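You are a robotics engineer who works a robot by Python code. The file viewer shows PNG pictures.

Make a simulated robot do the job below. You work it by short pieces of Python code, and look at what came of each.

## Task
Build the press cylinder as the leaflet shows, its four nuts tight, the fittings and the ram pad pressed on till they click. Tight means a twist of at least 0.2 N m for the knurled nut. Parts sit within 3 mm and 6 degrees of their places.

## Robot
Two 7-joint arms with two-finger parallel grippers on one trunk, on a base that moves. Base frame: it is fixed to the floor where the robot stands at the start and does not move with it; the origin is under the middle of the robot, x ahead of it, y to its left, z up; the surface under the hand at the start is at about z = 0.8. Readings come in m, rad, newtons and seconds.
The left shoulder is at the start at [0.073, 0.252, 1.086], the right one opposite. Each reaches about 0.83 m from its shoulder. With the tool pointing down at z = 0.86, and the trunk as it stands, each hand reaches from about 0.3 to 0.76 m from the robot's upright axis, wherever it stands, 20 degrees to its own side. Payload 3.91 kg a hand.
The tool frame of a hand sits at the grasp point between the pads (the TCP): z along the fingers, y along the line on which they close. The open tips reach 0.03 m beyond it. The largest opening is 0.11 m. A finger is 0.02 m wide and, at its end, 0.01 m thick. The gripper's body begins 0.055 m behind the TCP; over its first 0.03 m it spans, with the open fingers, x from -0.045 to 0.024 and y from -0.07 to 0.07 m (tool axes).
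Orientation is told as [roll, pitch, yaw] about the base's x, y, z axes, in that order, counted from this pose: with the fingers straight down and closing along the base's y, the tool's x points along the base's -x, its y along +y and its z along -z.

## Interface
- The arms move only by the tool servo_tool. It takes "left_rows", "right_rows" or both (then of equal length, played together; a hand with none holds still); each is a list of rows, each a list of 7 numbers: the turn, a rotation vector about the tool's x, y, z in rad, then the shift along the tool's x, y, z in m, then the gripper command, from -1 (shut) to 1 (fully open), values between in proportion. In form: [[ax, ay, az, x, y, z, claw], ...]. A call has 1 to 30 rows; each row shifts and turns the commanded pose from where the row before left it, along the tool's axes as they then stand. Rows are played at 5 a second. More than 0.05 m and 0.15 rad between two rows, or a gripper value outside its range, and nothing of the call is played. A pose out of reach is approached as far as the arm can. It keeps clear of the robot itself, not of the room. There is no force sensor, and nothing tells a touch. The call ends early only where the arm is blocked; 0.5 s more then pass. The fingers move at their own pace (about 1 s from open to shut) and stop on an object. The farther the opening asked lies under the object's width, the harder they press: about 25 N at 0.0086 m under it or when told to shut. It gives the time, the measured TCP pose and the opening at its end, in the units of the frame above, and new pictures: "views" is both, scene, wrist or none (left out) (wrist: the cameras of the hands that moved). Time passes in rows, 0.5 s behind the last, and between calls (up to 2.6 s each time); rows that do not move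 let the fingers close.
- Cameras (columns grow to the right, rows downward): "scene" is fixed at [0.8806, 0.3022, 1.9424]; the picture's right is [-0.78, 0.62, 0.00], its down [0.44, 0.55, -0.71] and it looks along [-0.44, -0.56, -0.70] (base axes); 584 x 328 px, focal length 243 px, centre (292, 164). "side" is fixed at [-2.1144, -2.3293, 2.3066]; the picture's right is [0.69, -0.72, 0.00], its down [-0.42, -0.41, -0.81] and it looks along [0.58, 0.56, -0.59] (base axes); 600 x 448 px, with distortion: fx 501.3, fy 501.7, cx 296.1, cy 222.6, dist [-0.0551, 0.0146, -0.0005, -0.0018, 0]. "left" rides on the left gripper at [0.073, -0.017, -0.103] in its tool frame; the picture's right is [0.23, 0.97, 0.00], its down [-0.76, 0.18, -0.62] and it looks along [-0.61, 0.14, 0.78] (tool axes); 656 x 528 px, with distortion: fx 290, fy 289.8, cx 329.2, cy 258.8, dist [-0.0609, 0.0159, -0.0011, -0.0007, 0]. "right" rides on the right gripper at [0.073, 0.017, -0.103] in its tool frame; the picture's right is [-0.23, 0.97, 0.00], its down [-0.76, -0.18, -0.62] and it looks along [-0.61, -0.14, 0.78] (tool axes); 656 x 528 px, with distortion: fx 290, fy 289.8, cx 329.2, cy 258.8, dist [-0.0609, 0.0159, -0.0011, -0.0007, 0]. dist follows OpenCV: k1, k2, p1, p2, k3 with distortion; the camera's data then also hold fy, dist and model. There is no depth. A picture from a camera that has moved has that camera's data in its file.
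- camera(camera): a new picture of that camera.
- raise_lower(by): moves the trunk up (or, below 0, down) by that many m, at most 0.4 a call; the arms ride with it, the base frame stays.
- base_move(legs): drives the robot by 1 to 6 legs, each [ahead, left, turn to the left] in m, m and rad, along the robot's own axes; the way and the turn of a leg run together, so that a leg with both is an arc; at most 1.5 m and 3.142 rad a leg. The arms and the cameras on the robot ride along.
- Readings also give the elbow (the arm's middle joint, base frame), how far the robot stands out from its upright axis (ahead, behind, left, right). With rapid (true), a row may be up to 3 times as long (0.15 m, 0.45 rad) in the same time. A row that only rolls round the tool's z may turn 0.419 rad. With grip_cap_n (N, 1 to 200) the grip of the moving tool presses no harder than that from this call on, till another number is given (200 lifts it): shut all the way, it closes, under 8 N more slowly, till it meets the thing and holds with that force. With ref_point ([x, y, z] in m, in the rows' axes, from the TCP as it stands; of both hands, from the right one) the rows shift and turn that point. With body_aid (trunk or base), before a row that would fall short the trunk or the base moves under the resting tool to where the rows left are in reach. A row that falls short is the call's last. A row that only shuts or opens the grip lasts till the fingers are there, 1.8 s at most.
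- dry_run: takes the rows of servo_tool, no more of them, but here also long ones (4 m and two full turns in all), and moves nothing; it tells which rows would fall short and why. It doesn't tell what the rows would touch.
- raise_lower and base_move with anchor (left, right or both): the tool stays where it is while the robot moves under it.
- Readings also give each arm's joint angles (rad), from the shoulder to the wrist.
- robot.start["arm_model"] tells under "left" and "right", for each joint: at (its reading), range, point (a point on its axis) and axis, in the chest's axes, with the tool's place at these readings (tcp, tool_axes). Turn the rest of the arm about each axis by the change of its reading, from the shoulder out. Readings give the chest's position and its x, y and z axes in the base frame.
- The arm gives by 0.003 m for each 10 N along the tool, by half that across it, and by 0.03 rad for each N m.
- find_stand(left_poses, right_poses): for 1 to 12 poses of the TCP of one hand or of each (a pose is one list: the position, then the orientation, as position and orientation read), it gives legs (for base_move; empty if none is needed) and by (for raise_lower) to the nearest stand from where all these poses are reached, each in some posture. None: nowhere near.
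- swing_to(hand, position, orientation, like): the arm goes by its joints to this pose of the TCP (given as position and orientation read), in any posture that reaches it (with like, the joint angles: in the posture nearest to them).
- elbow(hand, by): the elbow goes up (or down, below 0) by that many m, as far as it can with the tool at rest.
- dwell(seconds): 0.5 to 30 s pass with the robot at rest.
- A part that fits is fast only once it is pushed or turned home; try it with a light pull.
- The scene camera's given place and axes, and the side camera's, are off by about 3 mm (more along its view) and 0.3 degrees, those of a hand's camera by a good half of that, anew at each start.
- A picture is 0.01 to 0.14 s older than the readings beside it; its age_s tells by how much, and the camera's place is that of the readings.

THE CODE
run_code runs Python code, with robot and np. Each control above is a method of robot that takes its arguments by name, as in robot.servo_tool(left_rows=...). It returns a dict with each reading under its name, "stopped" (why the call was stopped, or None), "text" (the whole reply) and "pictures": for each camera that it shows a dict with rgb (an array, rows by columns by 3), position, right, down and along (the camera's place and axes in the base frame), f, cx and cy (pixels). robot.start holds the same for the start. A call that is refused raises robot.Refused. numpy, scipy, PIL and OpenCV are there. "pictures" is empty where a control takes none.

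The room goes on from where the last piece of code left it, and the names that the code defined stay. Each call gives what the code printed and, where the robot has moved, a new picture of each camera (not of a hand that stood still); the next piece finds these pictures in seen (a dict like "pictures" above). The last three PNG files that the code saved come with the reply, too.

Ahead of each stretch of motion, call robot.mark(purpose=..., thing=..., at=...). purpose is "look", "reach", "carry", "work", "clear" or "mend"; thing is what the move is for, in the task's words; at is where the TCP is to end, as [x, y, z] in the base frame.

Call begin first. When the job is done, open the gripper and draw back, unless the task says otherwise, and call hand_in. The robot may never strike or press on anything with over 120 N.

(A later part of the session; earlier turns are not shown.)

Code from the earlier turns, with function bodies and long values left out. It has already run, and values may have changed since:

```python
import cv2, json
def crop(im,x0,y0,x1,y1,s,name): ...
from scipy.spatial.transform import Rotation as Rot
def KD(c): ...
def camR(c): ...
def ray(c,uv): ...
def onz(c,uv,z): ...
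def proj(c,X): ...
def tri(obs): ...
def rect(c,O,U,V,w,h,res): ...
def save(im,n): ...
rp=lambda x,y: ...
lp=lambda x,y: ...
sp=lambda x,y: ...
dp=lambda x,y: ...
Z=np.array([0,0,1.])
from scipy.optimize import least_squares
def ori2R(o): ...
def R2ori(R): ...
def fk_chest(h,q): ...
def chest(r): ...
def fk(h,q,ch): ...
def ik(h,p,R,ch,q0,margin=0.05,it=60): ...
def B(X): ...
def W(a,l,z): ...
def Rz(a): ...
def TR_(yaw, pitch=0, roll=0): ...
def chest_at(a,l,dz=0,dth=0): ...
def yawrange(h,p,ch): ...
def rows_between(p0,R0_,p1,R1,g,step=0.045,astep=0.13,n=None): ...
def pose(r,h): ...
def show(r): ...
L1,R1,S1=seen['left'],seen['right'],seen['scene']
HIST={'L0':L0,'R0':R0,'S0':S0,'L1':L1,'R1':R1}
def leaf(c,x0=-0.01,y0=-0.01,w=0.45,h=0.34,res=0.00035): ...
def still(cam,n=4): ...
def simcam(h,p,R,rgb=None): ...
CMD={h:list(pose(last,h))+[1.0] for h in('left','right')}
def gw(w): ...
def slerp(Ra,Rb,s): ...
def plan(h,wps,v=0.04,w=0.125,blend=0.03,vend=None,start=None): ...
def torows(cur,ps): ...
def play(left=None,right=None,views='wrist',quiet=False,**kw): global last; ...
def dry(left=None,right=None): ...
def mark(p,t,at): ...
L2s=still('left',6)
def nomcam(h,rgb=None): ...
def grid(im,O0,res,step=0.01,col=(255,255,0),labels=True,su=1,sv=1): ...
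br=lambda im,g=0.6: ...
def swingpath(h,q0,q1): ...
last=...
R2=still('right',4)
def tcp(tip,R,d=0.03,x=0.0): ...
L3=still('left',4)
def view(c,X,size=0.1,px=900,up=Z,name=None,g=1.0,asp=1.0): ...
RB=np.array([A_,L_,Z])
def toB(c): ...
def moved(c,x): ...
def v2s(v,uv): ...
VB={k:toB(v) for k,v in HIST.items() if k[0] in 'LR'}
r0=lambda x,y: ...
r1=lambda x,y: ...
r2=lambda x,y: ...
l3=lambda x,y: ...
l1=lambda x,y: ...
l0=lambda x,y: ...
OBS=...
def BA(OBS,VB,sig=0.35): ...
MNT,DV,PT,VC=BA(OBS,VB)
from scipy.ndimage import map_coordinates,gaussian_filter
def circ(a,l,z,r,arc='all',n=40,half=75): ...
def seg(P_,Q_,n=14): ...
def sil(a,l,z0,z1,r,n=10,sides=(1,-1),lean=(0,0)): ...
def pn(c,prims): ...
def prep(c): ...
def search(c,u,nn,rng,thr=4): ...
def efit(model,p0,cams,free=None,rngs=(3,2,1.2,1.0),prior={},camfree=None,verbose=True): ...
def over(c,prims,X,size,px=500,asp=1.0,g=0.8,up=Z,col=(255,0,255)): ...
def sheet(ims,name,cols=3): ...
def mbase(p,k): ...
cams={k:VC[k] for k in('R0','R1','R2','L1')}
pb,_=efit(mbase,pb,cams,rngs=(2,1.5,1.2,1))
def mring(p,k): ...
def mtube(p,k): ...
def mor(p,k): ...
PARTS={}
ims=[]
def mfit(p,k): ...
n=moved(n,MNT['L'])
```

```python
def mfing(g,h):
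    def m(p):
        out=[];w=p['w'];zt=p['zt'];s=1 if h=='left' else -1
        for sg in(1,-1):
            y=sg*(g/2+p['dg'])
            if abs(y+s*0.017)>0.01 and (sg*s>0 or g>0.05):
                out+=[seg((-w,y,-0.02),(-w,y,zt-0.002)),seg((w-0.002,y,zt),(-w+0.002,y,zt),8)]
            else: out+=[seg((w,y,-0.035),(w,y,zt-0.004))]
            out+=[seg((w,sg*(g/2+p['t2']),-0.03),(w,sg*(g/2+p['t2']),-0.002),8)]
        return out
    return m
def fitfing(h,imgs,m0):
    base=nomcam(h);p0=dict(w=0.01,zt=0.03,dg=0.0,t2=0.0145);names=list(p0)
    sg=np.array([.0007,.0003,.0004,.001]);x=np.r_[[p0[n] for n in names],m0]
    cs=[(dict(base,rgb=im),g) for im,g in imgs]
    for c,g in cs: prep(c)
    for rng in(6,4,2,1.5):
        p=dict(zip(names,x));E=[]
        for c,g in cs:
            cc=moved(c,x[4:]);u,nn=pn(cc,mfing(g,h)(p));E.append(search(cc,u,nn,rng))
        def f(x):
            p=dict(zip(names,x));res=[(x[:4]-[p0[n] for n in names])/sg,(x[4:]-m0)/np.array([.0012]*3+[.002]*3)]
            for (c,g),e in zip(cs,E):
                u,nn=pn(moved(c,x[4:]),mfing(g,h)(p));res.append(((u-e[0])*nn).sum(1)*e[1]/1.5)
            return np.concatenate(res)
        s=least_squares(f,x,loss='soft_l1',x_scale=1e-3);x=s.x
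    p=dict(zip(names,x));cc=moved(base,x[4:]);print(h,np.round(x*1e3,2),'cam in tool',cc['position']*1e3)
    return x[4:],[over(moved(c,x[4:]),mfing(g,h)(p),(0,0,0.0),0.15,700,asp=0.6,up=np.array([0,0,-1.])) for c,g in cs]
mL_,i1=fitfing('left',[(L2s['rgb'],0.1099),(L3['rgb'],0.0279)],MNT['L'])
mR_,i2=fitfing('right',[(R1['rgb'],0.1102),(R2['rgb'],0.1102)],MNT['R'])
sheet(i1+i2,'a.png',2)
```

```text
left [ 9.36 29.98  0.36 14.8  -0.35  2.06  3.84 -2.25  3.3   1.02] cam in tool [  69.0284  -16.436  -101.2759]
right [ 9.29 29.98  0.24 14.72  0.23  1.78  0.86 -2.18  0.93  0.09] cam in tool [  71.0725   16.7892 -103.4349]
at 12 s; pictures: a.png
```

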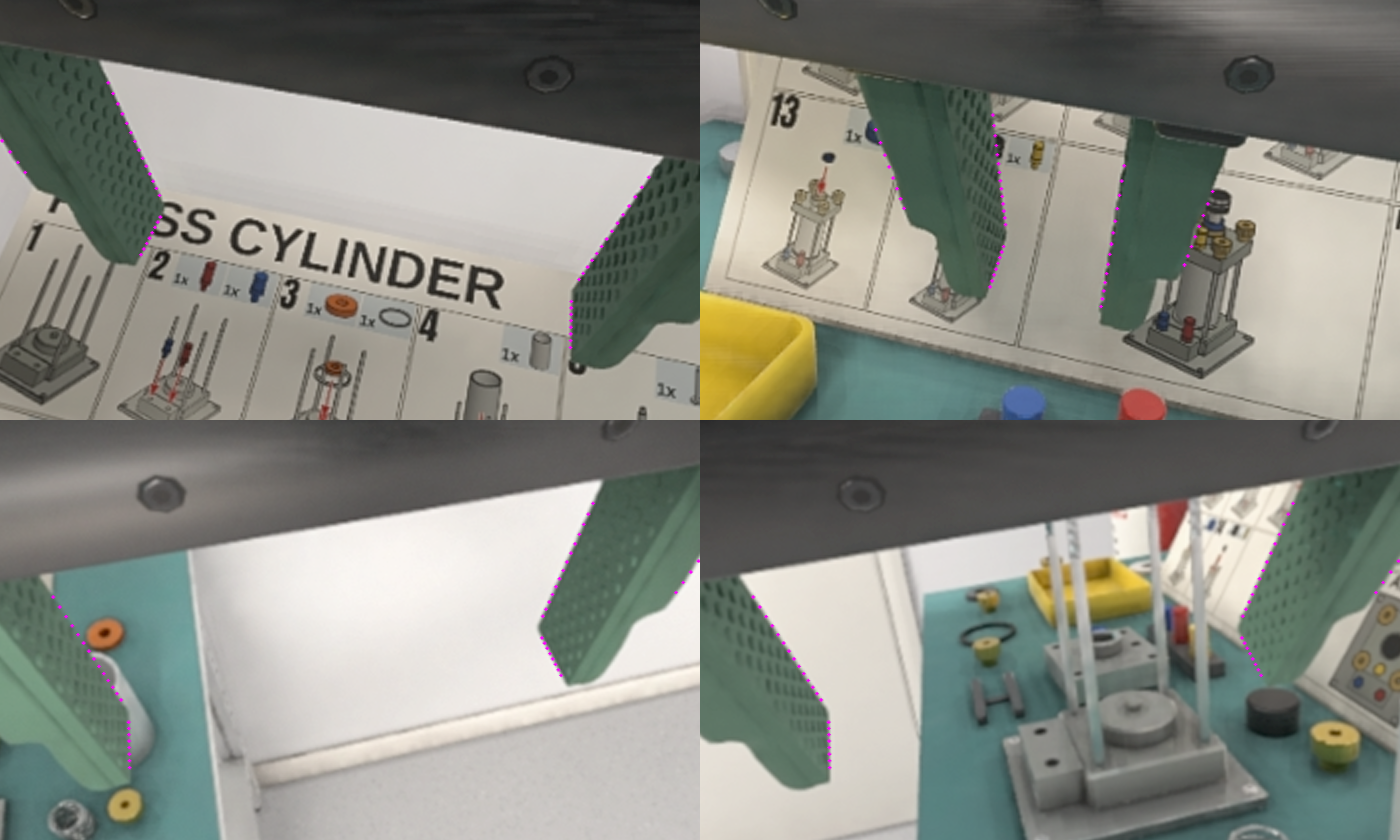

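```python
MNT={'L':mL_.copy(),'R':mR_.copy()}
CT={h:moved(nomcam(h),MNT[h[0].upper()]) for h in('left','right')}
def BA(OBS,VB,sig=0.35):
    vs=sorted({k for o in OBS.values() for k in o});ns=list(OBS)
    X0=np.array([tri([(VB[k],uv) for k,uv in OBS[n].items()])[0] for n in ns])
    def un(x): return {'L':x[:6]+mL_,'R':x[6:12]+mR_},x[12:12+6*len(vs)].reshape(-1,6),x[12+6*len(vs):].reshape(-1,3)
    def f(x):
        m,d,X=un(x);res=[x[:12]/np.array(([.0004]*3+[.0015]*3)*2)]+[(d/np.array([.0008]*3+[.002]*3)).ravel()]
        for i,k in enumerate(vs):
            c=moved(VB[k],m[k[0]]+d[i]);j=[a for a,n in enumerate(ns) if k in OBS[n]]
            res.append(((proj(c,X[j])-np.array([OBS[ns[a]][k] for a in j]))/sig).ravel())
        return np.concatenate(res)
    s=least_squares(f,np.r_[np.zeros(12+6*len(vs)),X0.ravel()],loss='soft_l1',x_scale=1e-3)
    m,d,X=un(s.x)
    return m,dict(zip(vs,d)),dict(zip(ns,X)),{k:moved(VB[k],m[k[0]]+d[i]) for i,k in enumerate(vs)}
m_,DV,PT2,VC=BA(OBS,VB)
print({k:np.round(v*1e3,1) for k,v in m_.items()})
for k in DV: print(k,np.round(DV[k]*1e3,1))
dd=np.array([PT2[n]-PT[n] for n in PT]);print(dd.mean(0)*1e3,dd.std(0)*1e3);PT=PT2
pb,_=efit(mbase,pb,{k:VC[k] for k in('R0','R1','R2','L1')},rngs=(2,1.5,1.2,1))
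for n,m,ks in [('tube',mtube,('L1','R2')),('oring',mor,('L0','L1')),('fB',mfit,('L3','L0','L1','R0')),('fR',mfit,('L3','R2','L0','L1','R0')),('fY',mfit,('L3','R1','L0','L1','R0')),
  ('orange',mring,('L1','R2','R0')),('green',mring,('R0','R1','R2')),('washer',mring,('L0','L1')),('white',mring,('L0','L1','L3'))]:
    print(n,end=': ');PARTS[n],_=efit(m,PARTS[n],{k:VC[k] for k in ks},rngs=(2,1.5,1))
def toolof(h,c):
    R=camR(c)@camR(CT[h]).T;return c['position']-R@CT[h]['position'],R
def cam(h,n=3):
    c=still(h,n);return moved(toB(c),MNT[h[0].upper()])
def cmdB(h): return RB@CMD[h][0],RB@CMD[h][1]
p,R=toolof('left',VC['L3']);print(p,cmdB('left')[0],np.degrees(Rot.from_matrix(R@cmdB('left')[1].T).as_rotvec()))
def mrack(p,k):
    a0,a1,l0,l1,z=p['a0'],p['a1'],p['l0'],p['l1'],p['z']
    return [seg((a0,l0,z),(a0,l1,z)),seg((a1,l0,z),(a1,l1,z),24),seg((a0,l0,z),(a1,l0,z)),seg((a0,l1,z),(a1,l1,z))]
pr,_=efit(mrack,dict(a0=0.664,a1=0.688,l0=-0.0845,l1=-0.1805,z=0.8125),{k:VC[k] for k in('L3','L1','L0','R0')},rngs=(4,3,2,1))
save(over(VC['L3'],mrack(pr,0),(0.675,-0.13,0.82),0.14,900,asp=0.6),'a.png')
```

```text
{'L': array([-0.3,  2.1,  3.6, -1.9,  3.1,  1.4]), 'R': array([ 0.3,  1.7,  0.8, -2.5,  1. , -0.4])}
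L0 [-0.1 -0.  -0.3 -0.6 -0.6  0.8]
L1 [0.1 0.1 0.1 0.5 0.8 0.4]
L3 [ 0.2 -0.1 -0.8  0.6 -0.7 -0.5]
R0 [ 0.5 -0.1  1.4 -0.9  0.6 -0.7]
R1 [ 0.3  0.1 -0.2  0.8 -0.1  0.4]
R2 [-0.5 -0.1 -1.5 -0.4 -0.4 -0.6]
[ 1.7093 -0.2488  0.1122] [0.1291 0.2538 0.2137]
a=588.07(0.04) l=-277.48(0.06) s=30.00(0.04) zs=839.67(0.12) rs=24.55(0.06) zp=845.33(0.21) rp=4.12(0.13) ah=534.11(0.08) lh=17.97(0.09) zh=829.32(0.10) rh=3.20(0.06) rr=3.16(0.04) zb=829.39(0.14) | med px 0.16
tube: a=673.54(0.07) l=-424.04(0.08) z=891.80(0.10) ro=28.01(0.07) ri=24.99(0.07) z0=798.37(0.31) | med px 0.12
oring: a=521.59(0.11) l=5.22(0.12) z=807.32(0.32) ro=31.77(0.10) ri=24.64(0.13) | med px 0.24
fB: a=677.24(0.13) l=-96.84(0.08) z=833.23(0.20) r=6.59(0.06) | med px 0.14
fR: a=677.16(0.12) l=-132.85(0.07) z=842.53(0.14) r=6.86(0.05) | med px 0.20
fY: a=677.50(0.10) l=-168.62(0.06) z=838.44(0.12) r=6.93(0.04) | med px 0.20
orange: a=785.04(0.14) l=-412.11(0.08) z=806.97(0.11) ro=16.11(0.07) ri=4.75(0.08) | med px 0.22
green: a=529.79(0.06) l=-426.08(0.09) z=809.12(0.14) ro=24.26(0.05) ri=8.00(0.05) | med px 0.17
washer: a=528.83(0.09) l=155.11(0.20) z=809.35(0.29) ro=20.55(0.11) ri=8.27(0.09) | med px 0.14
white: a=743.30(0.15) l=133.76(0.14) z=808.25(0.13) ro=24.54(0.09) ri=7.46(0.12) | med px 0.20
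[ 0.6516 -0.1013  0.9118] [ 0.653 -0.1    0.911] [-0.1656 -0.1793  0.1355]
a0=664.00(0.17) a1=690.08(0.18) l0=-85.00(0.29) l1=-179.19(0.23) z=813.39(0.23) | med px 0.12
at 12 s; pictures: a.png
```

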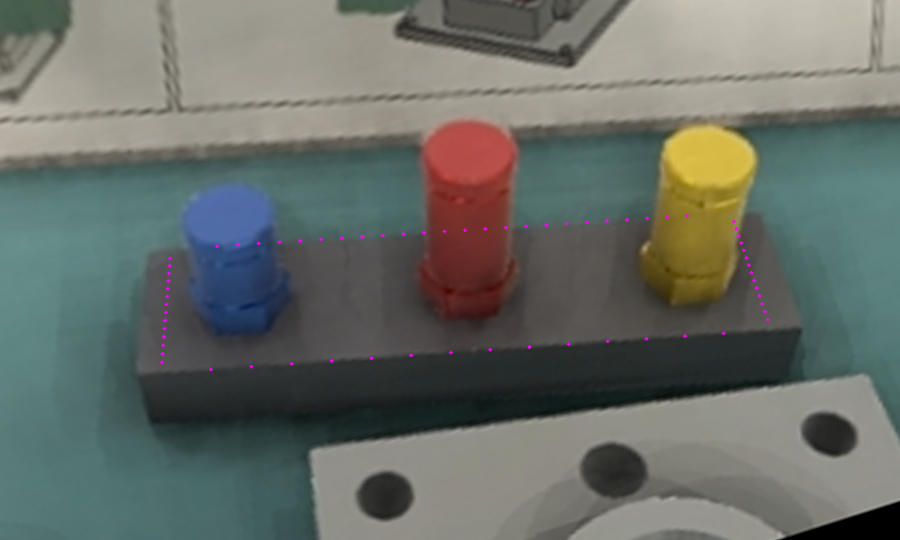

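```python
def T_(yaw,pitch=0,roll=0): return RB@TR_(yaw,pitch,roll)
OFF={h:[np.zeros(3),np.eye(3)] for h in('left','right')}   # command = wanted + OFF
def wp(h,tip,R,w=None,d=0.03):
    """wanted fingertip centre (bench frame) -> commanded waypoint"""
    p=np.array(tip,float)-R[:,2]*d
    return (RB.T@(p+OFF[h][0]),RB.T@OFF[h][1]@R,None if w is None else gw(w))
def tipof(h,c):
    p,R=toolof(h,c);return p+R[:,2]*0.03,R
def sync(h,c,rot=True):
    p,R=toolof(h,c);pc,Rc=cmdB(h)
    if rot: OFF[h]=[pc-p,Rc@R.T]
    else:
        Q=OFF[h][1].T@Rc;OFF[h][0]=pc-(p+R[:,2]*0.03-Q[:,2]*0.03)
    print(h,'tip',np.round((p+R[:,2]*0.03)*1e3,2),'off mm',np.round(OFF[h][0]*1e3,2),'rot deg',np.round(np.degrees(Rot.from_matrix(Rc@R.T).as_rotvec()),2))
def reg(c,prims,sp=0.0012,sr=0.002,rngs=(4,2.5,1.5,1)):
    _,C=efit(lambda p,k:prims,{}, {'c':c},camfree=(sp,sr),rngs=rngs,verbose=False);c2=C['c']
    u,nn=pn(c2,prims);e,w=search(c2,u,nn,1.5);res=np.abs(((u-e)*nn).sum(1))[w>0.3]
    print('reg shift mm',np.round((c2['position']-c['position'])*1e3,2),'turn mrad',np.round(Rot.from_matrix(camR(c2)@camR(c).T).as_rotvec()*1e3,1),'n',len(res),'med px %.2f'%np.median(res))
    return c2
def hold(h,g,n=1): return [[CMD[h][0],CMD[h][1],g]]*n
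Rf=T_(0,30)
sync('left',VC['L3'],rot=False)
fB=PARTS['fB']
ps=plan('left',[wp('left',(fB['a']+0.001,fB['l'],0.836),Rf)],v=0.025)
r=play(left=ps)
c=cam('left')
rackp=lambda ks:sum([mfit(PARTS[k],0) for k in ks],[])+mrack(pr,0)[:2]
c=reg(c,rackp(['fB','fR','fY']));sync('left',c,rot=False)
save(over(c,rackp(['fB','fR','fY']),(0.677,-0.115,0.83),0.13,900,asp=0.6),'a.png')
```

```text
left tip [ 666.73 -101.32  885.85] off mm [ 1.27  1.32 -0.85] rot deg [ 0.17  0.18 -0.14]
left B [ 0.6657 -0.0983  0.86  ] err mm [ 1.2 -2.8 -1.1] deg [-0.1  -0.31  0.09] w 0.0279 q [ 2.18  0.53 -1.84  2.15 -2.18  1.4  -1.4 ] t 13.3
reg shift mm [-1.29  0.22 -0.28] turn mrad [ 2.8 -3.8  0.3] n 118 med px 0.32
left tip [679.32 -97.75 835.28] off mm [ 0.2   2.23 -0.13] rot deg [-0.06  0.41 -0.19]
at 13 s; pictures: scene, left, side, a.png
```

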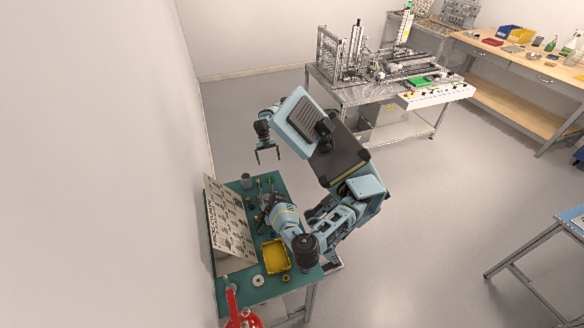

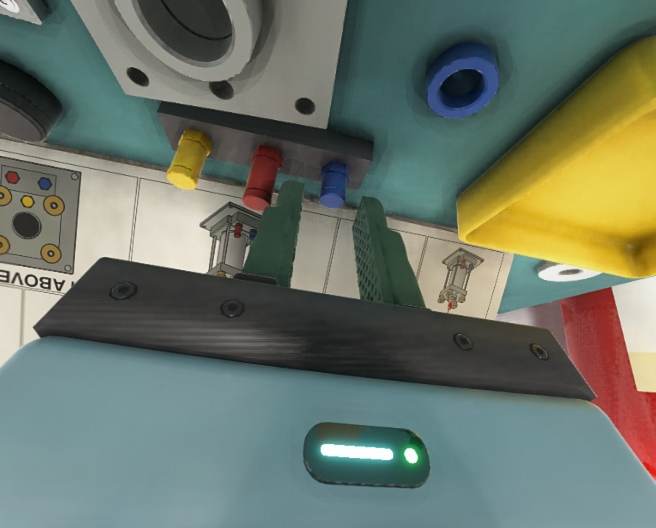

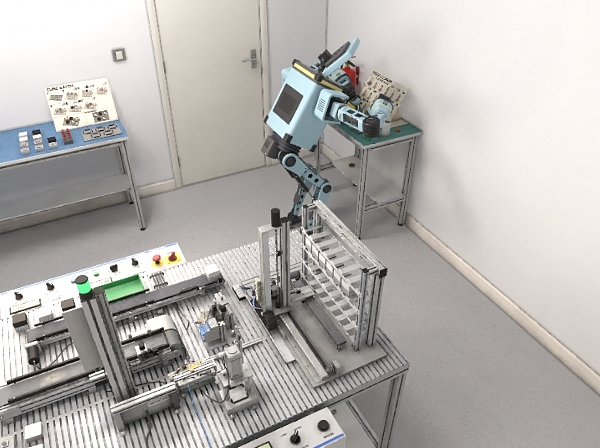

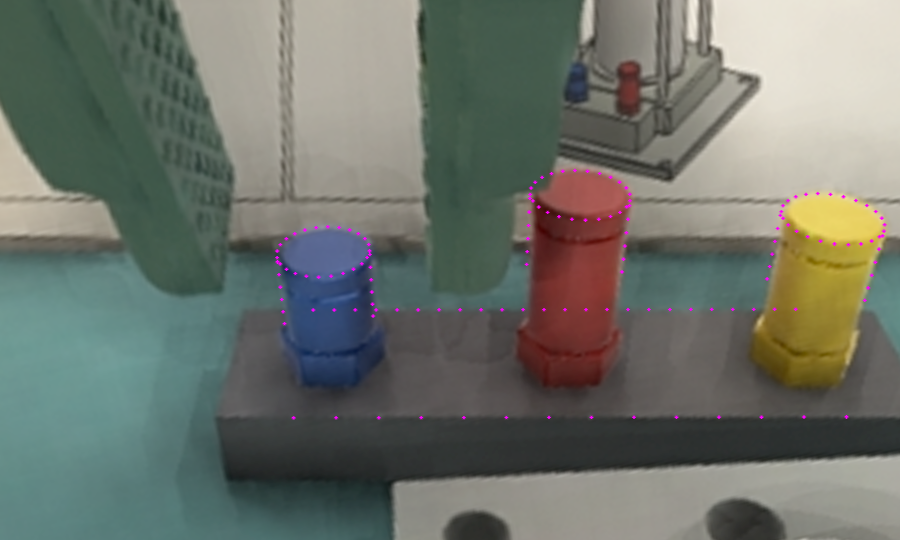

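```python
HIST['L4']=c
ps=plan('left',[wp('left',(fB['a']+0.001,fB['l'],0.8215),Rf)],v=0.015)
ps+=[[ps[-1][0],ps[-1][1],-1.0]]
r=play(left=ps)
c=cam('left');c=reg(c,rackp(['fR','fY'])[:]);sync('left',c,rot=False);cG=c
save(over(c,rackp(['fB','fR','fY']),(0.677,-0.11,0.825),0.09,900,asp=0.6),'a.png')
```

```text
left B [ 0.6651 -0.0966  0.8474] err mm [ 1.6 -2.   0.1] deg [-0.15 -0.31  0.01] w 0.0129 q [ 2.15  0.53 -1.86  2.14 -2.22  1.39 -1.39] t 14.7
reg shift mm [-2.8   0.12 -0.68] turn mrad [  0.7 -12.8   1.6] n 76 med px 0.26
left tip [678.95 -95.84 821.75] off mm [-0.51  1.23 -0.38] rot deg [ 0.14  0.97 -0.17]
at 15 s; pictures: scene, left, side, a.png
```

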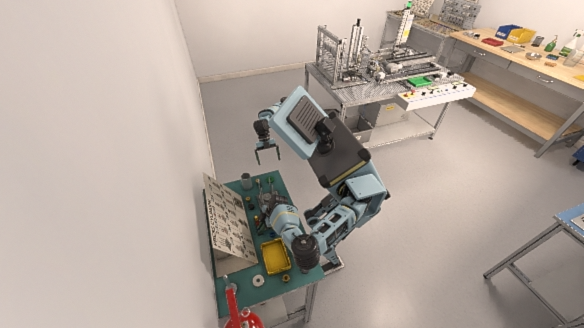

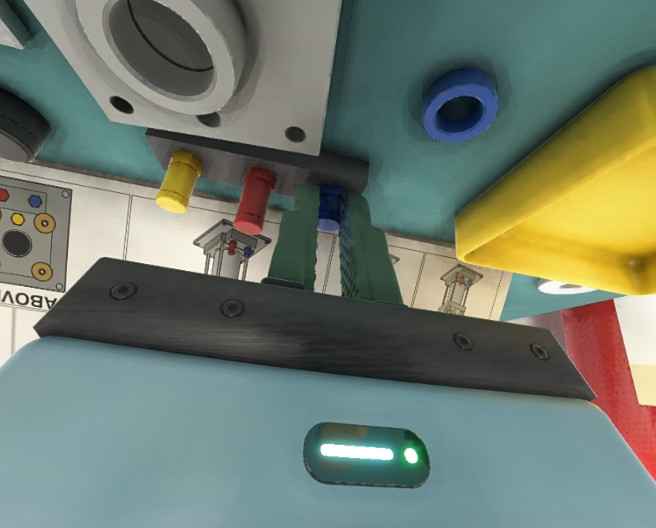

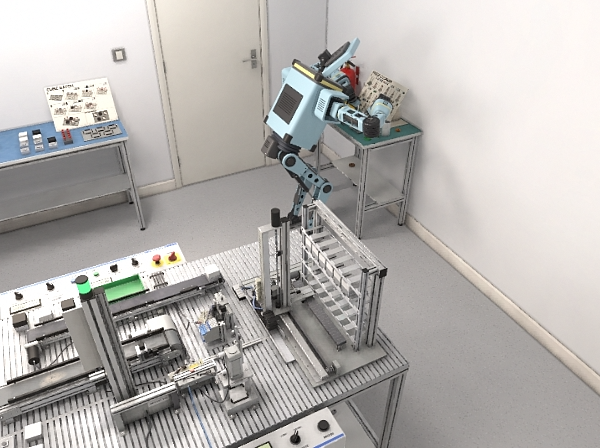

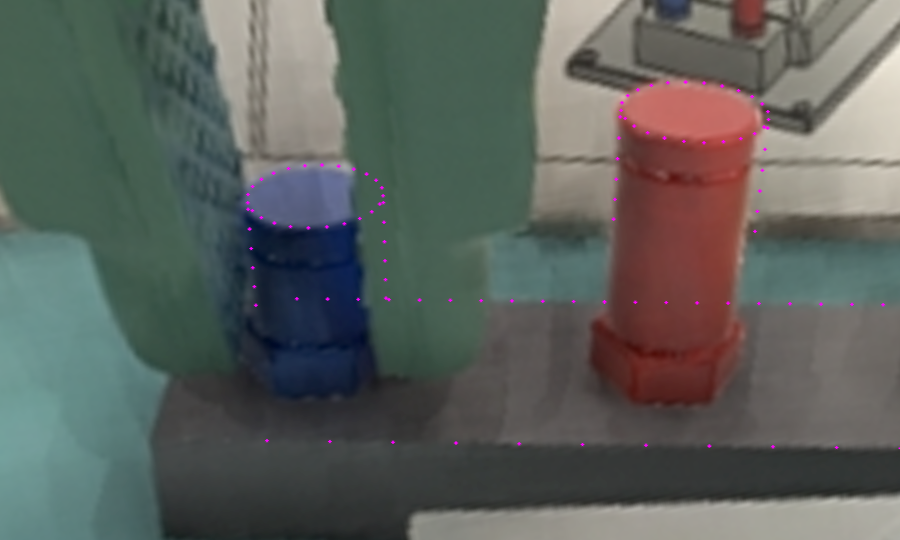

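```python
def boxpts(x,y,z,s=0.006):
    g=[np.linspace(a,b,max(2,int(np.ceil(abs(b-a)/s))+1)) for a,b in(x,y,z)]
    X=np.stack(np.meshgrid(*g,indexing='ij'),-1);m=np.ones(X.shape[:3],bool);m[1:-1,1:-1,1:-1]=False
    return X[m]
def handpts(h,w):
    s=1 if h=='left' else -1
    F=[boxpts((-.01,.01),(k*w/2,k*(w/2+.015)),(-.055,.003),0.004) for k in(1,-1)]+[boxpts((-.01,.01),(k*w/2,k*(w/2+.01)),(.003,.03),0.004) for k in(1,-1)]
    return {'fing':np.vstack(F),'body':np.vstack([boxpts((-.045,.024),(-.072,.072),(-.085,-.055),0.004),boxpts((-.048,.04),(-.06,.06),(-.135,-.085))]),
            'cam':boxpts((.06,.1),(-s*.017-.02,-s*.017+.02),(-.135,-.092)),'wrist':boxpts((-.045,.045),(-.045,.045),(-.24,-.135),0.01)}
AX=np.array([pb['a'],pb['l']])
CYL={'rod%d%d'%(i,j):(AX[0]+i*.03,AX[1]+j*.03,0.003,0.8,0.965) for i in(1,-1) for j in(1,-1)}
CYL.update(tube=(0.6735,-0.424,0.028,0.8,0.892),piston=(0.864,0.127,0.007,0.8,0.99),cap=(0.603,-0.15,0.055,0.8,0.826),boss=(0.603,-0.15,0.018,0.8,0.839),base=(AX[0],AX[1],0.05,0.8,0.83),spigot=(AX[0],AX[1],0.025,0.8,0.846),
  fB=(0.677,-0.097,0.008,0.8,0.833),fR=(0.677,-0.133,0.008,0.8,0.843),fY=(0.677,-0.169,0.008,0.8,0.839),spring=(0.603,-0.395,0.014,0.8,0.84),bush=(0.625,0.173,0.014,0.8,0.831),
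  nRN=(0.607,-0.432,0.013,0.8,0.821),nRF=(0.692,-0.3155,0.013,0.8,0.821),nL1=(0.516,-0.0695,0.013,0.8,0.821),nL2=(0.532,0.087,0.013,0.8,0.821),pad=(0.682,-0.263,0.017,0.8,0.82))
def dists(X,skip=()):
    D={}
    for n,(a,l,r,z0,z1) in CYL.items():
        if n in skip: continue
        dr=np.hypot(X[:,0]-a,X[:,1]-l)-r;dz=np.maximum(X[:,2]-z1,z0-X[:,2])
        D[n]=np.min(np.where((dr>0)&(dz>0),np.hypot(dr,dz),np.maximum(dr,dz)))
    dn=-(X[:,0]-0.7235)*0.866+(X[:,2]-0.8)*0.5;dl=np.maximum(X[:,1]-0.062,-0.367-X[:,1])
    D['leaflet']=np.min(np.maximum(np.maximum(dn,dl),X[:,2]-1.075))
    D['tray']=np.min(np.maximum(np.maximum(np.abs(X[:,0]-0.638)-0.058,np.abs(X[:,1]-0.055)-0.08),X[:,2]-0.832))
    D['table']=np.min(X[:,2]-0.7995);D['wall']=np.min(0.93-X[:,0])
    return D
def clear(h,ps,skip=(),lim=0.012,wmin=0.0):
    best={};prev=CMD[h]
    for q in ps:
        for s in(0.33,0.67,1.0):
            p=RB@(prev[0]+(q[0]-prev[0])*s)-OFF[h][0];R=RB@slerp(prev[1],q[1],s);w=max(wmin,(prev[2]+(q[2]-prev[2])*s+1)*0.055)
            for k,X in handpts(h,w).items():
                for n,d in dists(p+X@R.T,skip).items(): best[k+'-'+n]=min(best.get(k+'-'+n,9),d)
        prev=q
    print('near:',{k:round(float(v)*1e3,1) for k,v in best.items() if v<lim});return min(best.values())
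def reg(c,prims,sp=0.0008,sr=0.0006,rngs=(4,2.5,1.5,1)):
    _,C=efit(lambda p,k:prims,{}, {'c':c},camfree=(sp,sr),rngs=rngs,verbose=False);c2=C['c']
    u,nn=pn(c2,prims);e,w=search(c2,u,nn,1.5);res=np.abs(((u-e)*nn).sum(1))[w>0.3]
    print('reg shift mm',np.round((c2['position']-c['position'])*1e3,2),'turn mrad',np.round(Rot.from_matrix(camR(c2)@camR(c).T).as_rotvec()*1e3,1),'n',len(res),'med px %.2f'%np.median(res))
    return c2
def rel(h,d,g=None): return (CMD[h][0]+RB.T@np.array(d,float),None,g)
hB=np.array([pb['ah'],pb['l']+0.018,0.8293]);hR=np.array([pb['ah'],pb['l']-0.018,0.8293])
del CYL['fB']
ps=plan('left',[rel('left',(0,0,0.05)),wp('left',(0.54,-0.125,0.875),Rf),wp('left',(0.529,-0.20,0.868),Rf),wp('left',(hB[0]+0.0015,hB[1],0.858),Rf)],v=0.035,blend=0.025)
if clear('left',ps,wmin=0.013)>0.005:
    dry(left=ps);mark('carry','the blue fitting',ps[-1][0]);r=play(left=ps)
    cL=cam('left');cR=cam('right')
    sheet([over(cL,mbase(pb,'L'),hB+[0,0,0.01],0.09,750),over(cR,mbase(pb,'R'),hB+[0,0,0.01],0.09,750)],'a.png',2)
```

```text
near: {'fing-rod-11': 10.8}
dry 12 every row is in reach
left B [ 0.5201 -0.2606  0.8824] err mm [-0.  -2.4 -1.2] deg [-0.2  -0.14  0.04] w 0.0128 q [ 2.19 -0.1  -1.77  2.12 -2.02  1.67 -0.9 ] t 17.5
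at 18 s; pictures: scene, left, side, a.png
```

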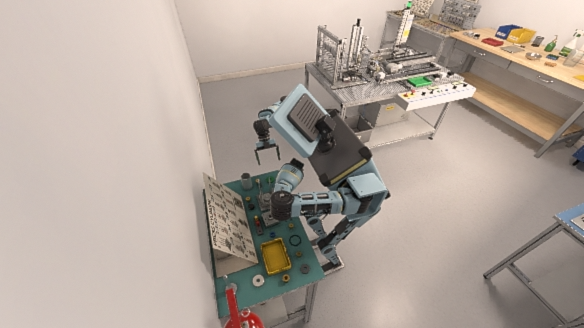

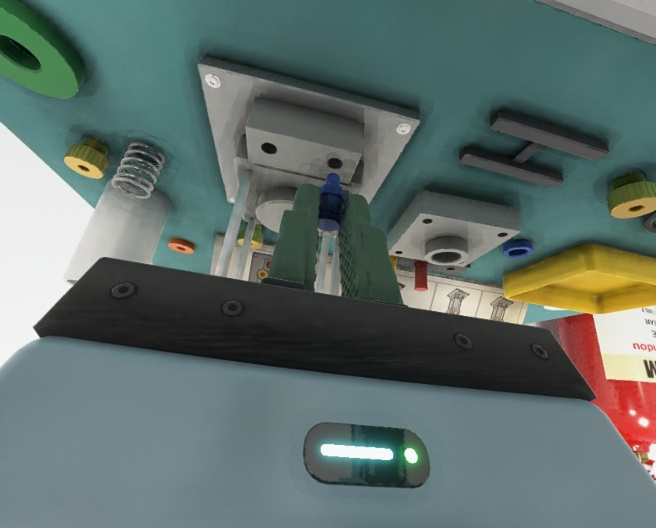

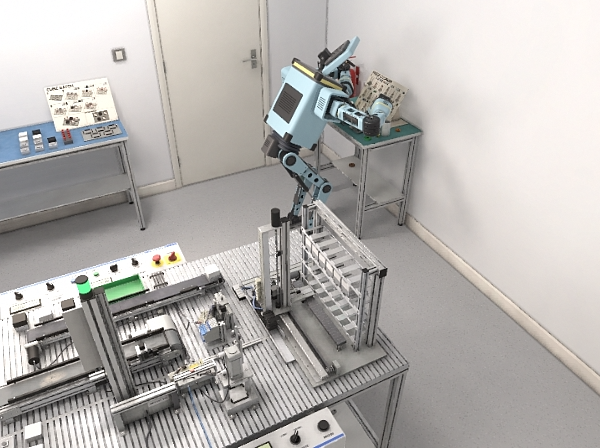

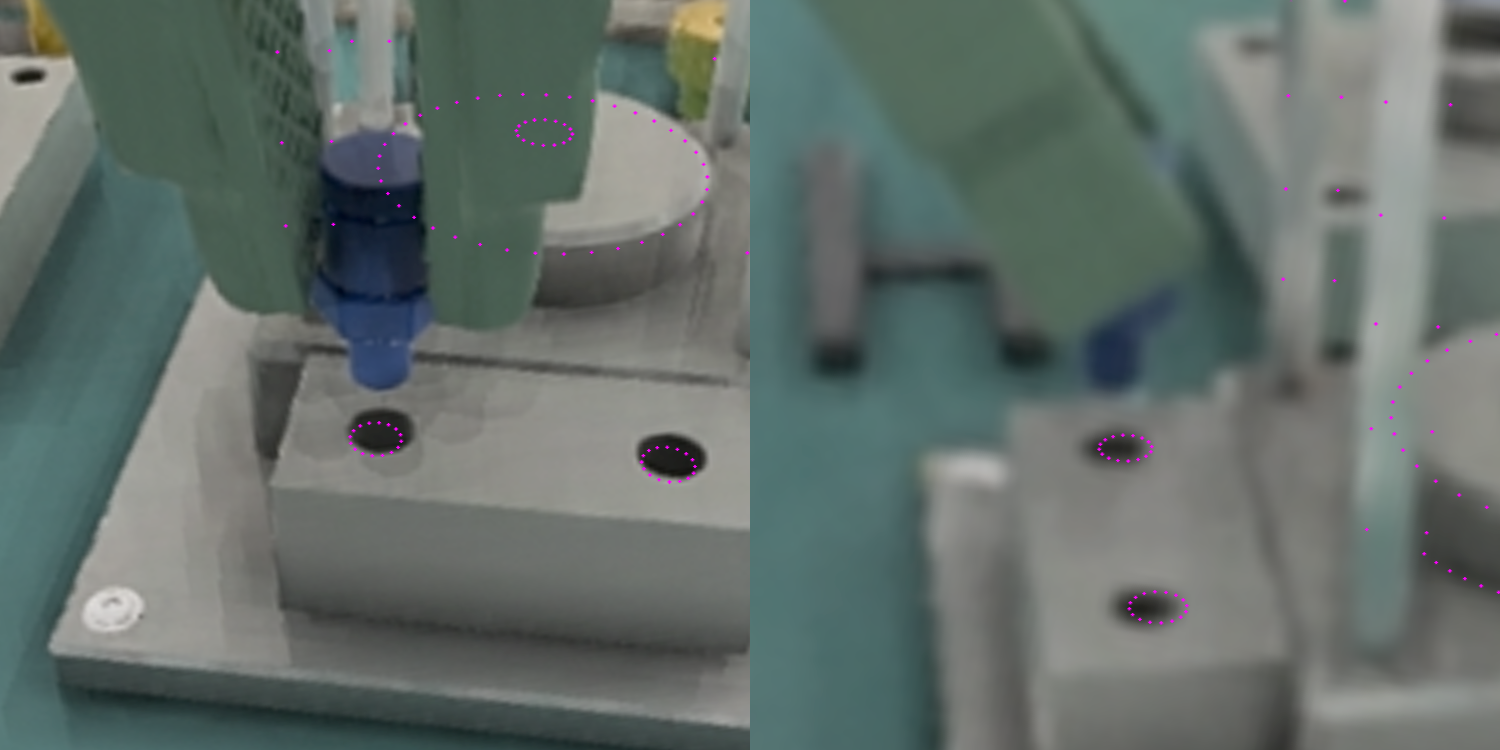

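```python
def gmask(h,w,c):
    """pixels not hidden by the hand's own fingers and body"""
    m=np.ones((528,656),np.uint8);n=CT[h]
    def hull(X):
        u=proj(n,X);u=u[np.isfinite(u).all(1)]
        cv2.fillConvexPoly(m,cv2.convexHull(u.round().astype(np.int32)),0)
    for k in(1,-1):
        hull(boxpts((-.01,.01),(k*w/2,k*(w/2+.0155)),(-.055,.004),1));hull(boxpts((-.01,.01),(k*w/2,k*(w/2+.0105)),(0,.0305),1))
    poly=[(0,345),(45,262),(95,243),(550,322),(600,390),(656,420),(656,528),(0,528)]
    if h=='right': poly=[(656-x,y) for x,y in poly]
    cv2.fillPoly(m,[np.array(poly)],0)
    return cv2.erode(m,np.ones((5,5),np.uint8))
def cam(h,n=3):
    c=moved(toB(still(h,n)),MNT[h[0].upper()]);c['mask']=gmask(h,last[h+'_grip_width'],c);prep(c);return c
cL['mask']=gmask('left',0.0128,cL);cR['mask']=gmask('right',0.11,cR)
def rectedges(a0,a1,l0,l1,z,which='nfrl',n=14):
    E=dict(n=seg((a0,l0,z),(a0,l1,z),n),f=seg((a1,l0,z),(a1,l1,z),n),r=seg((a0,l0,z),(a1,l0,z),n),l=seg((a0,l1,z),(a1,l1,z),n));return [E[k] for k in which]
def mb2(p,k):
    a,l=p['a'],p['l']
    out=mbase(p,k)
    out+=rectedges(p['am'],a-0.04,l-p['wm'],l+p['wm'],p['zh'],'nrl')
    out+=rectedges(p['ap0'],p['ap1'],l-p['wp'],l+p['wp'],p['zpl'],'nrl')
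    out+=[circ(x,l+s*p['ls'],p['zpl']+0.001,p['rsc'],n=14) for x in(p['as0'],p['as1']) for s in(1,-1)]
    return out
pb.update(am=0.520,wm=0.030,ap0=0.512,ap1=0.640,wp=0.058,zpl=0.806,ls=0.051,as0=0.519,as1=0.633,rsc=0.0035)
cams={k:VC[k] for k in('R0','R1','R2','L1')};cams.update(L5=cL)
pb2,C=efit(mb2,pb,cams,rngs=(4,3,2,1.5,1),camfree=(0.0004,0.0004),prior=dict(a=1e-5,l=1e-5,zh=1e-5))
sheet([over(C[k],mb2(pb2,k),(0.56,-0.277,0.82),0.17,700,asp=0.8) for k in('L5','R2','R1','R0')],'a.png',2)
```

```text
a=588.07(0.01) l=-277.48(0.01) s=29.92(0.05) zs=839.87(0.11) rs=24.63(0.06) zp=845.32(0.23) rp=4.14(0.11) ah=534.32(0.11) lh=17.93(0.08) zh=829.32(0.01) rh=3.23(0.06) rr=3.12(0.04) zb=829.30(0.16) am=521.91(0.13) wm=29.99(0.06) ap0=511.74(0.12) ap1=640.00(10.00) wp=58.01(0.08) zpl=806.47(0.10) ls=51.15(0.09) as0=519.19(0.12) as1=633.08(0.16) rsc=3.79(0.04) | med px 0.13
at 18 s; pictures: a.png
```

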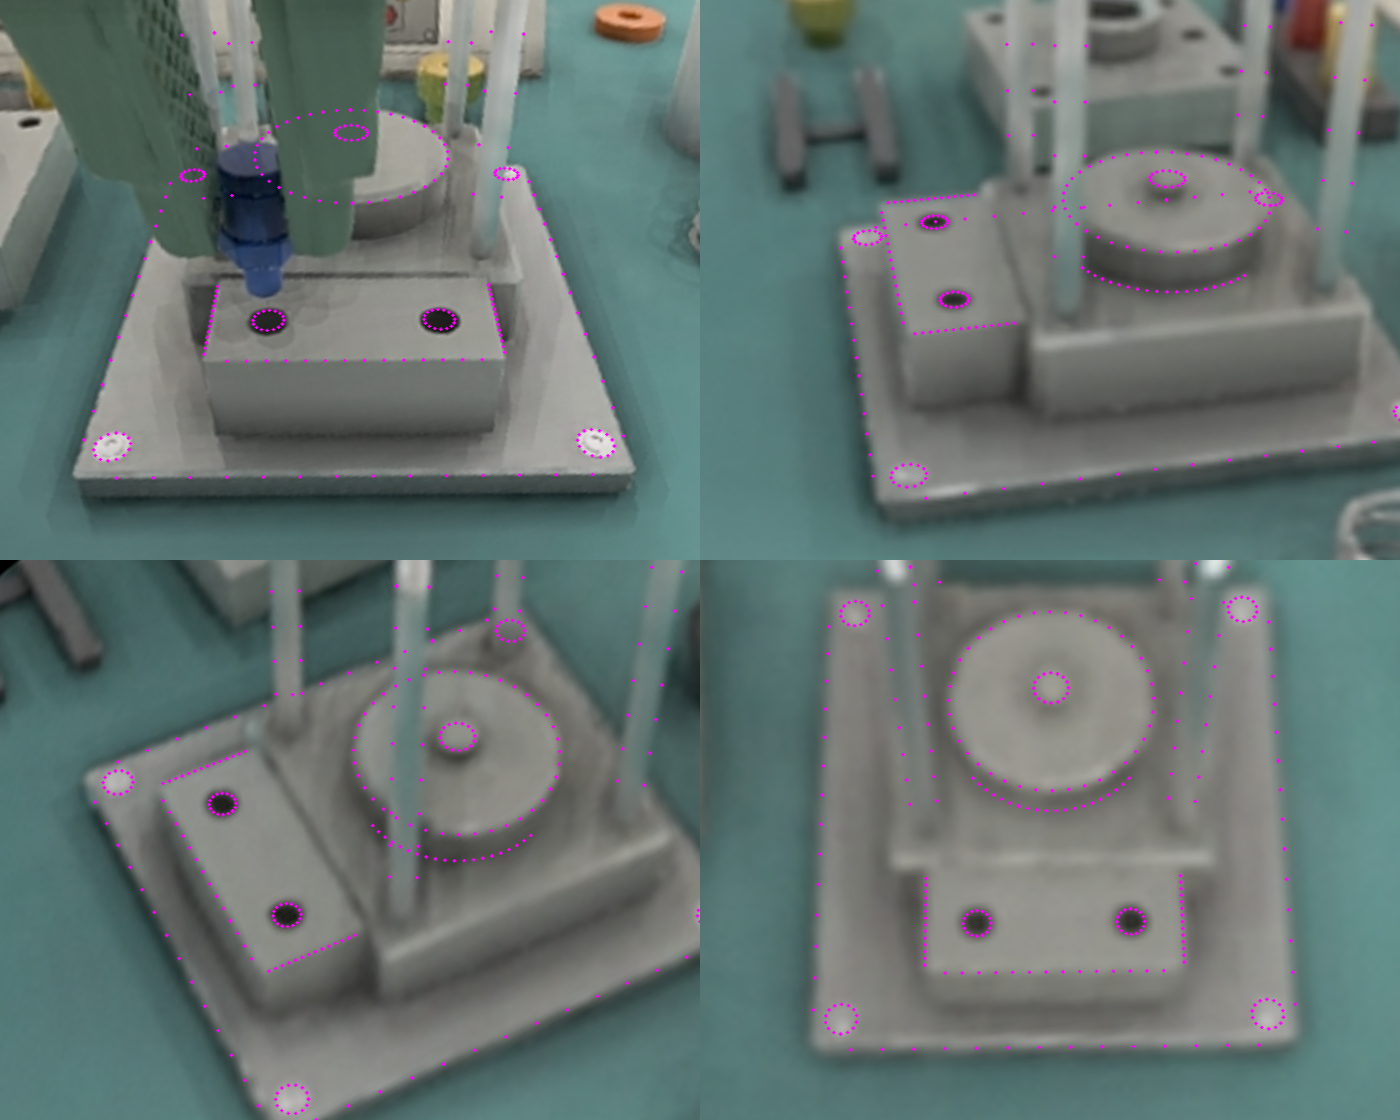

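```python
def prep(c):
    if 'F2' not in c: c['F2']=gaussian_filter(c['rgb'].astype(np.float32),(0.4,0.4,0))
    return c['F2']
pb2,C=efit(mb2,pb2,cams,rngs=(2,1.5,1),camfree=(0.0004,0.0004),prior=dict(a=1e-5,l=1e-5,zh=1e-5))
pb=pb2;hB=np.array([pb['ah'],pb['l']+0.018,pb['zh']]);hR=np.array([pb['ah'],pb['l']-0.018,pb['zh']])
def mstem(p,k): return [sil(p['a'],p['l'],p['z']+0.0005,p['z']+0.004,p['r'],n=5),circ(p['a'],p['l'],p['z'],p['r'],'near',n=20,half=70)]
def stemfit(cL,cR,h,z0,name='a.png'):
    cL=reg(cL,mb2(pb,'L'));cR=reg(cR,mb2(pb,'R'))
    c2={'L':dict(cL,mask=None),'R':dict(cR,mask=None)}
    hp={}
    p,_=efit(mstem,dict(a=h[0],l=h[1],z=z0,r=0.0033),c2,rngs=(3,2,1.5,1),prior=dict(r=0.0003))
    ph,_=efit(lambda p,k:[circ(p['a'],p['l'],p['z'],p['r'],n=24)],dict(a=h[0],l=h[1],z=h[2],r=0.0036),c2,rngs=(1.5,1))
    print('stem - hole mm',np.round(1e3*np.array([p[k]-ph[k] for k in 'alz']),2))
    sheet([over(c2[k],mstem(p,k)+[circ(ph['a'],ph['l'],ph['z'],ph['r'],n=24)],h+[0,0,0.01],0.05,600) for k in c2],name,2)
    return p,ph,cL,cR
p,ph,cL,cR=stemfit(cL,cR,hB,0.840);sync('left',cL,rot=False)
```

```text
a=588.07(0.01) l=-277.48(0.01) s=29.91(0.05) zs=840.29(0.11) rs=24.51(0.06) zp=845.57(0.22) rp=4.12(0.12) ah=534.20(0.11) lh=17.99(0.08) zh=829.32(0.01) rh=3.66(0.05) rr=3.03(0.03) zb=829.14(0.15) am=522.06(0.13) wm=29.96(0.06) ap0=511.85(0.13) ap1=640.00(10.00) wp=57.92(0.08) zpl=806.69(0.10) ls=51.02(0.09) as0=519.35(0.13) as1=633.03(0.14) rsc=3.64(0.05) | med px 0.14
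reg shift mm [-2.08  0.41  0.31] turn mrad [0.  0.1 0.4] n 179 med px 0.21
reg shift mm [1.61 0.6  1.71] turn mrad [-5.2  0.8  0.2] n 269 med px 0.16
a=533.92(0.17) l=-259.29(0.07) z=838.53(0.17) r=3.37(0.07) | med px 0.10
a=534.13(0.30) l=-259.51(0.08) z=829.30(0.24) r=4.20(0.06) | med px 0.20
stem - hole mm [-0.2   0.22  9.22]
left tip [ 533.49 -259.27  857.57] off mm [1.61 1.02 0.05] rot deg [ 0.23  0.27 -0.1 ]
at 18 s; pictures: a.png
```

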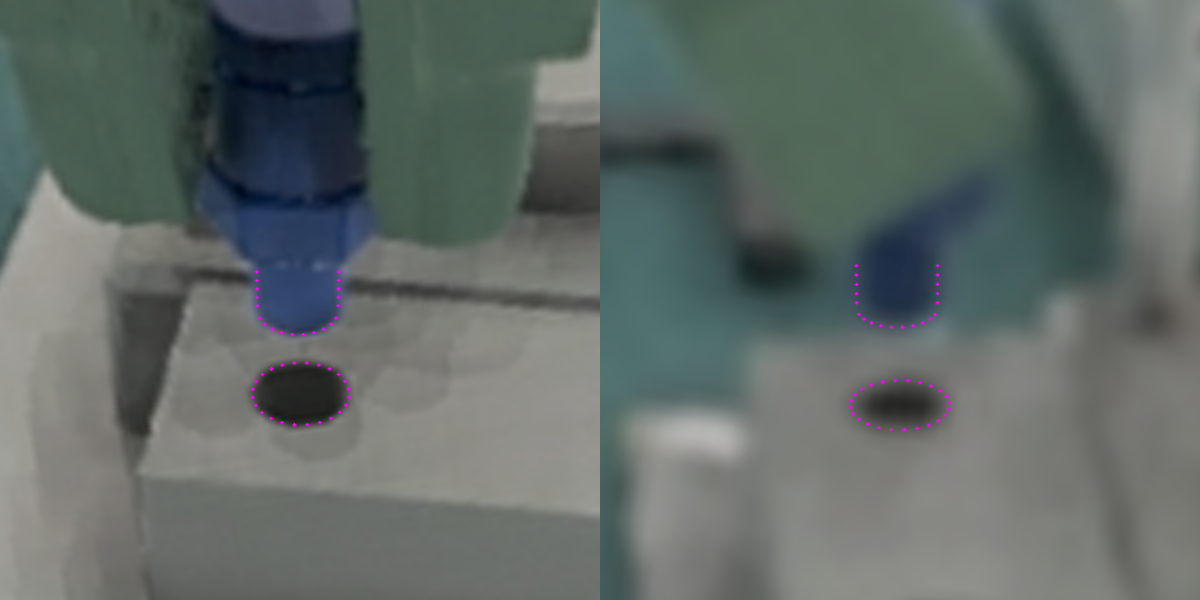

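```python
ps=plan('left',[rel('left',(0.0002,-0.0002,-0.0135))],v=0.006,vend=0.003)
r=play(left=ps)
def look2(X,size,name='a.png',hs=('left','right'),px=600,model=None,**k):
    cs={}
    for h in hs:
        c=cam(h);cs[h]=reg(c,(model or (lambda h:mb2(pb,h[0].upper())))(h))
    sheet([over(cs[h],[],X,size,px,**k) for h in hs],name,2);return cs
cs=look2(hB+[0,0,0.008],0.05);print(tipof('left',cs['left'])[0])
```

```text
left B [ 0.52   -0.2597  0.8714] err mm [-0.3 -1.3  1.3] deg [-0.2  -0.14 -0.08] w 0.0128 q [ 2.17 -0.1  -1.8   2.11 -2.05  1.66 -0.89] t 18.6
reg shift mm [-1.56  0.98  0.78] turn mrad [ 0.5  0.1 -0.2] n 164 med px 0.20
reg shift mm [1.28 0.85 1.96] turn mrad [-6.3  0.8 -0.7] n 255 med px 0.18
[ 0.5338 -0.2596  0.8452]
at 19 s; pictures: scene, left, side, a.png
```

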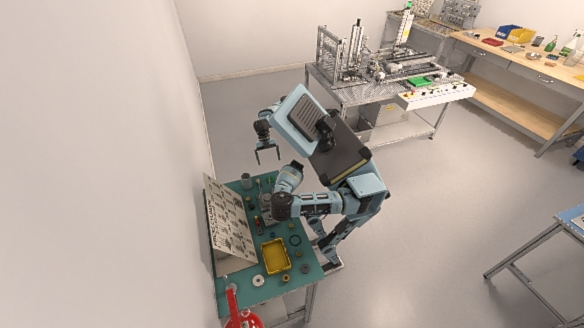

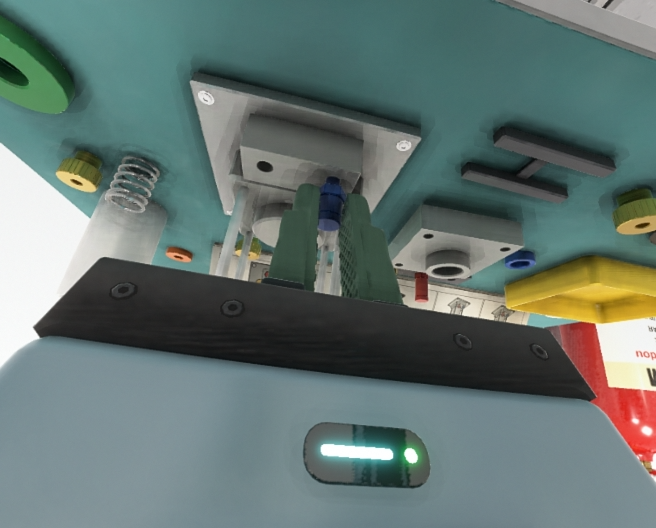

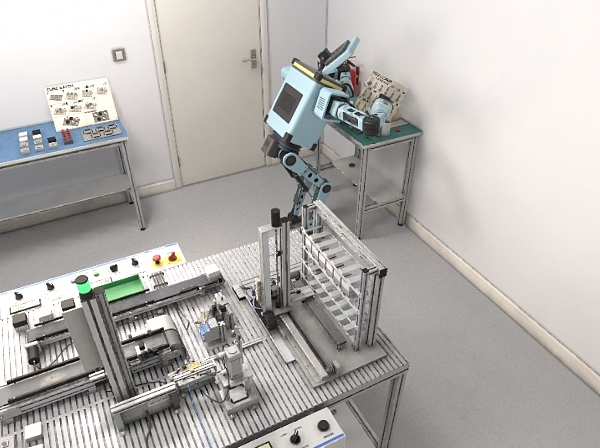

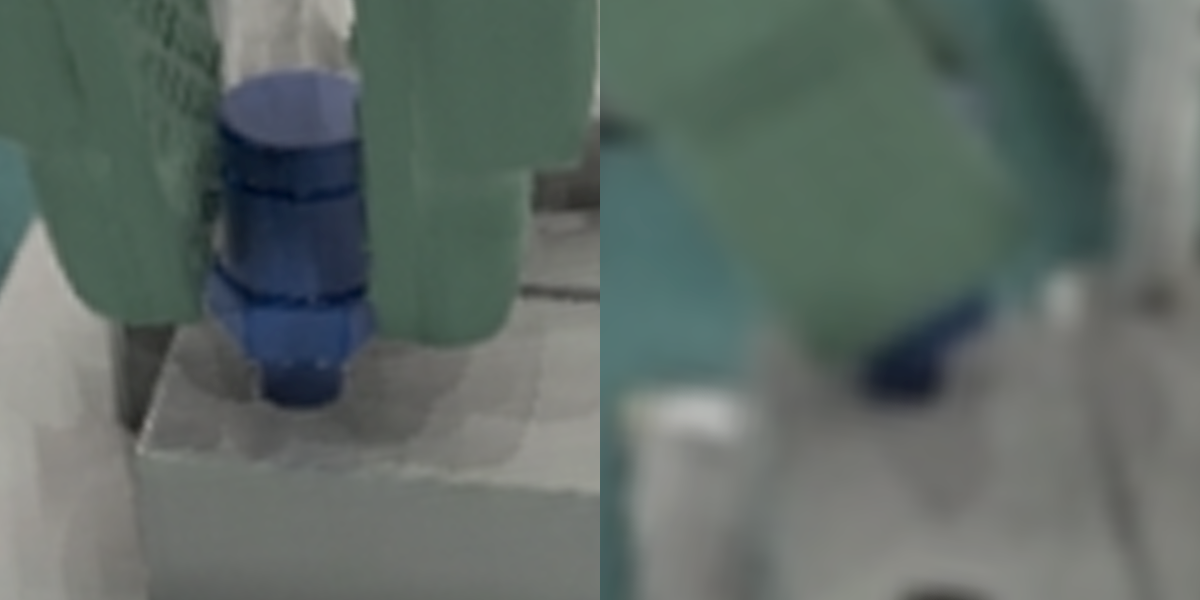

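```python
cA=cs['left']
ps=plan('left',[rel('left',(0,0,-0.0125))],v=0.004,vend=0.002)
mark('work','press the blue fitting home',ps[-1][0])
r=play(left=ps)
cs=look2(hB+[0,0,0.008],0.05);print(tipof('left',cs['left'])[0],'cmd tip',cmdB('left')[0]+cmdB('left')[1][:,2]*0.03-OFF['left'][0])
def inhand(c0,c1,box=(295,165,375,245),s=7,name='b.png'):
    x0,y0,x1,y1=box
    sheet([br(cv2.resize(c['rgb'][y0:y1,x0:x1][::-1,::-1],None,fx=s,fy=s,interpolation=cv2.INTER_CUBIC),0.7) for c in(c0,c1)],name,2)
inhand(cA,cs['left'])
```

```text
left B [ 0.5182 -0.2604  0.8639] err mm [-2.1 -2.   6.3] deg [-0.05 -0.65  0.06] w 0.0125 q [ 2.16 -0.11 -1.82  2.1  -2.06  1.66 -0.88] t 19.8
reg shift mm [-1.69  0.34  1.09] turn mrad [ 0.5 -0.  -0.6] n 154 med px 0.21
reg shift mm [1.36 1.87 1.08] turn mrad [-7.4  1.4  1. ] n 248 med px 0.21
[ 0.5335 -0.2595  0.8392] cmd tip [ 0.5337 -0.2595  0.8316]
at 20 s; pictures: scene, left, side, a.png, b.png
```

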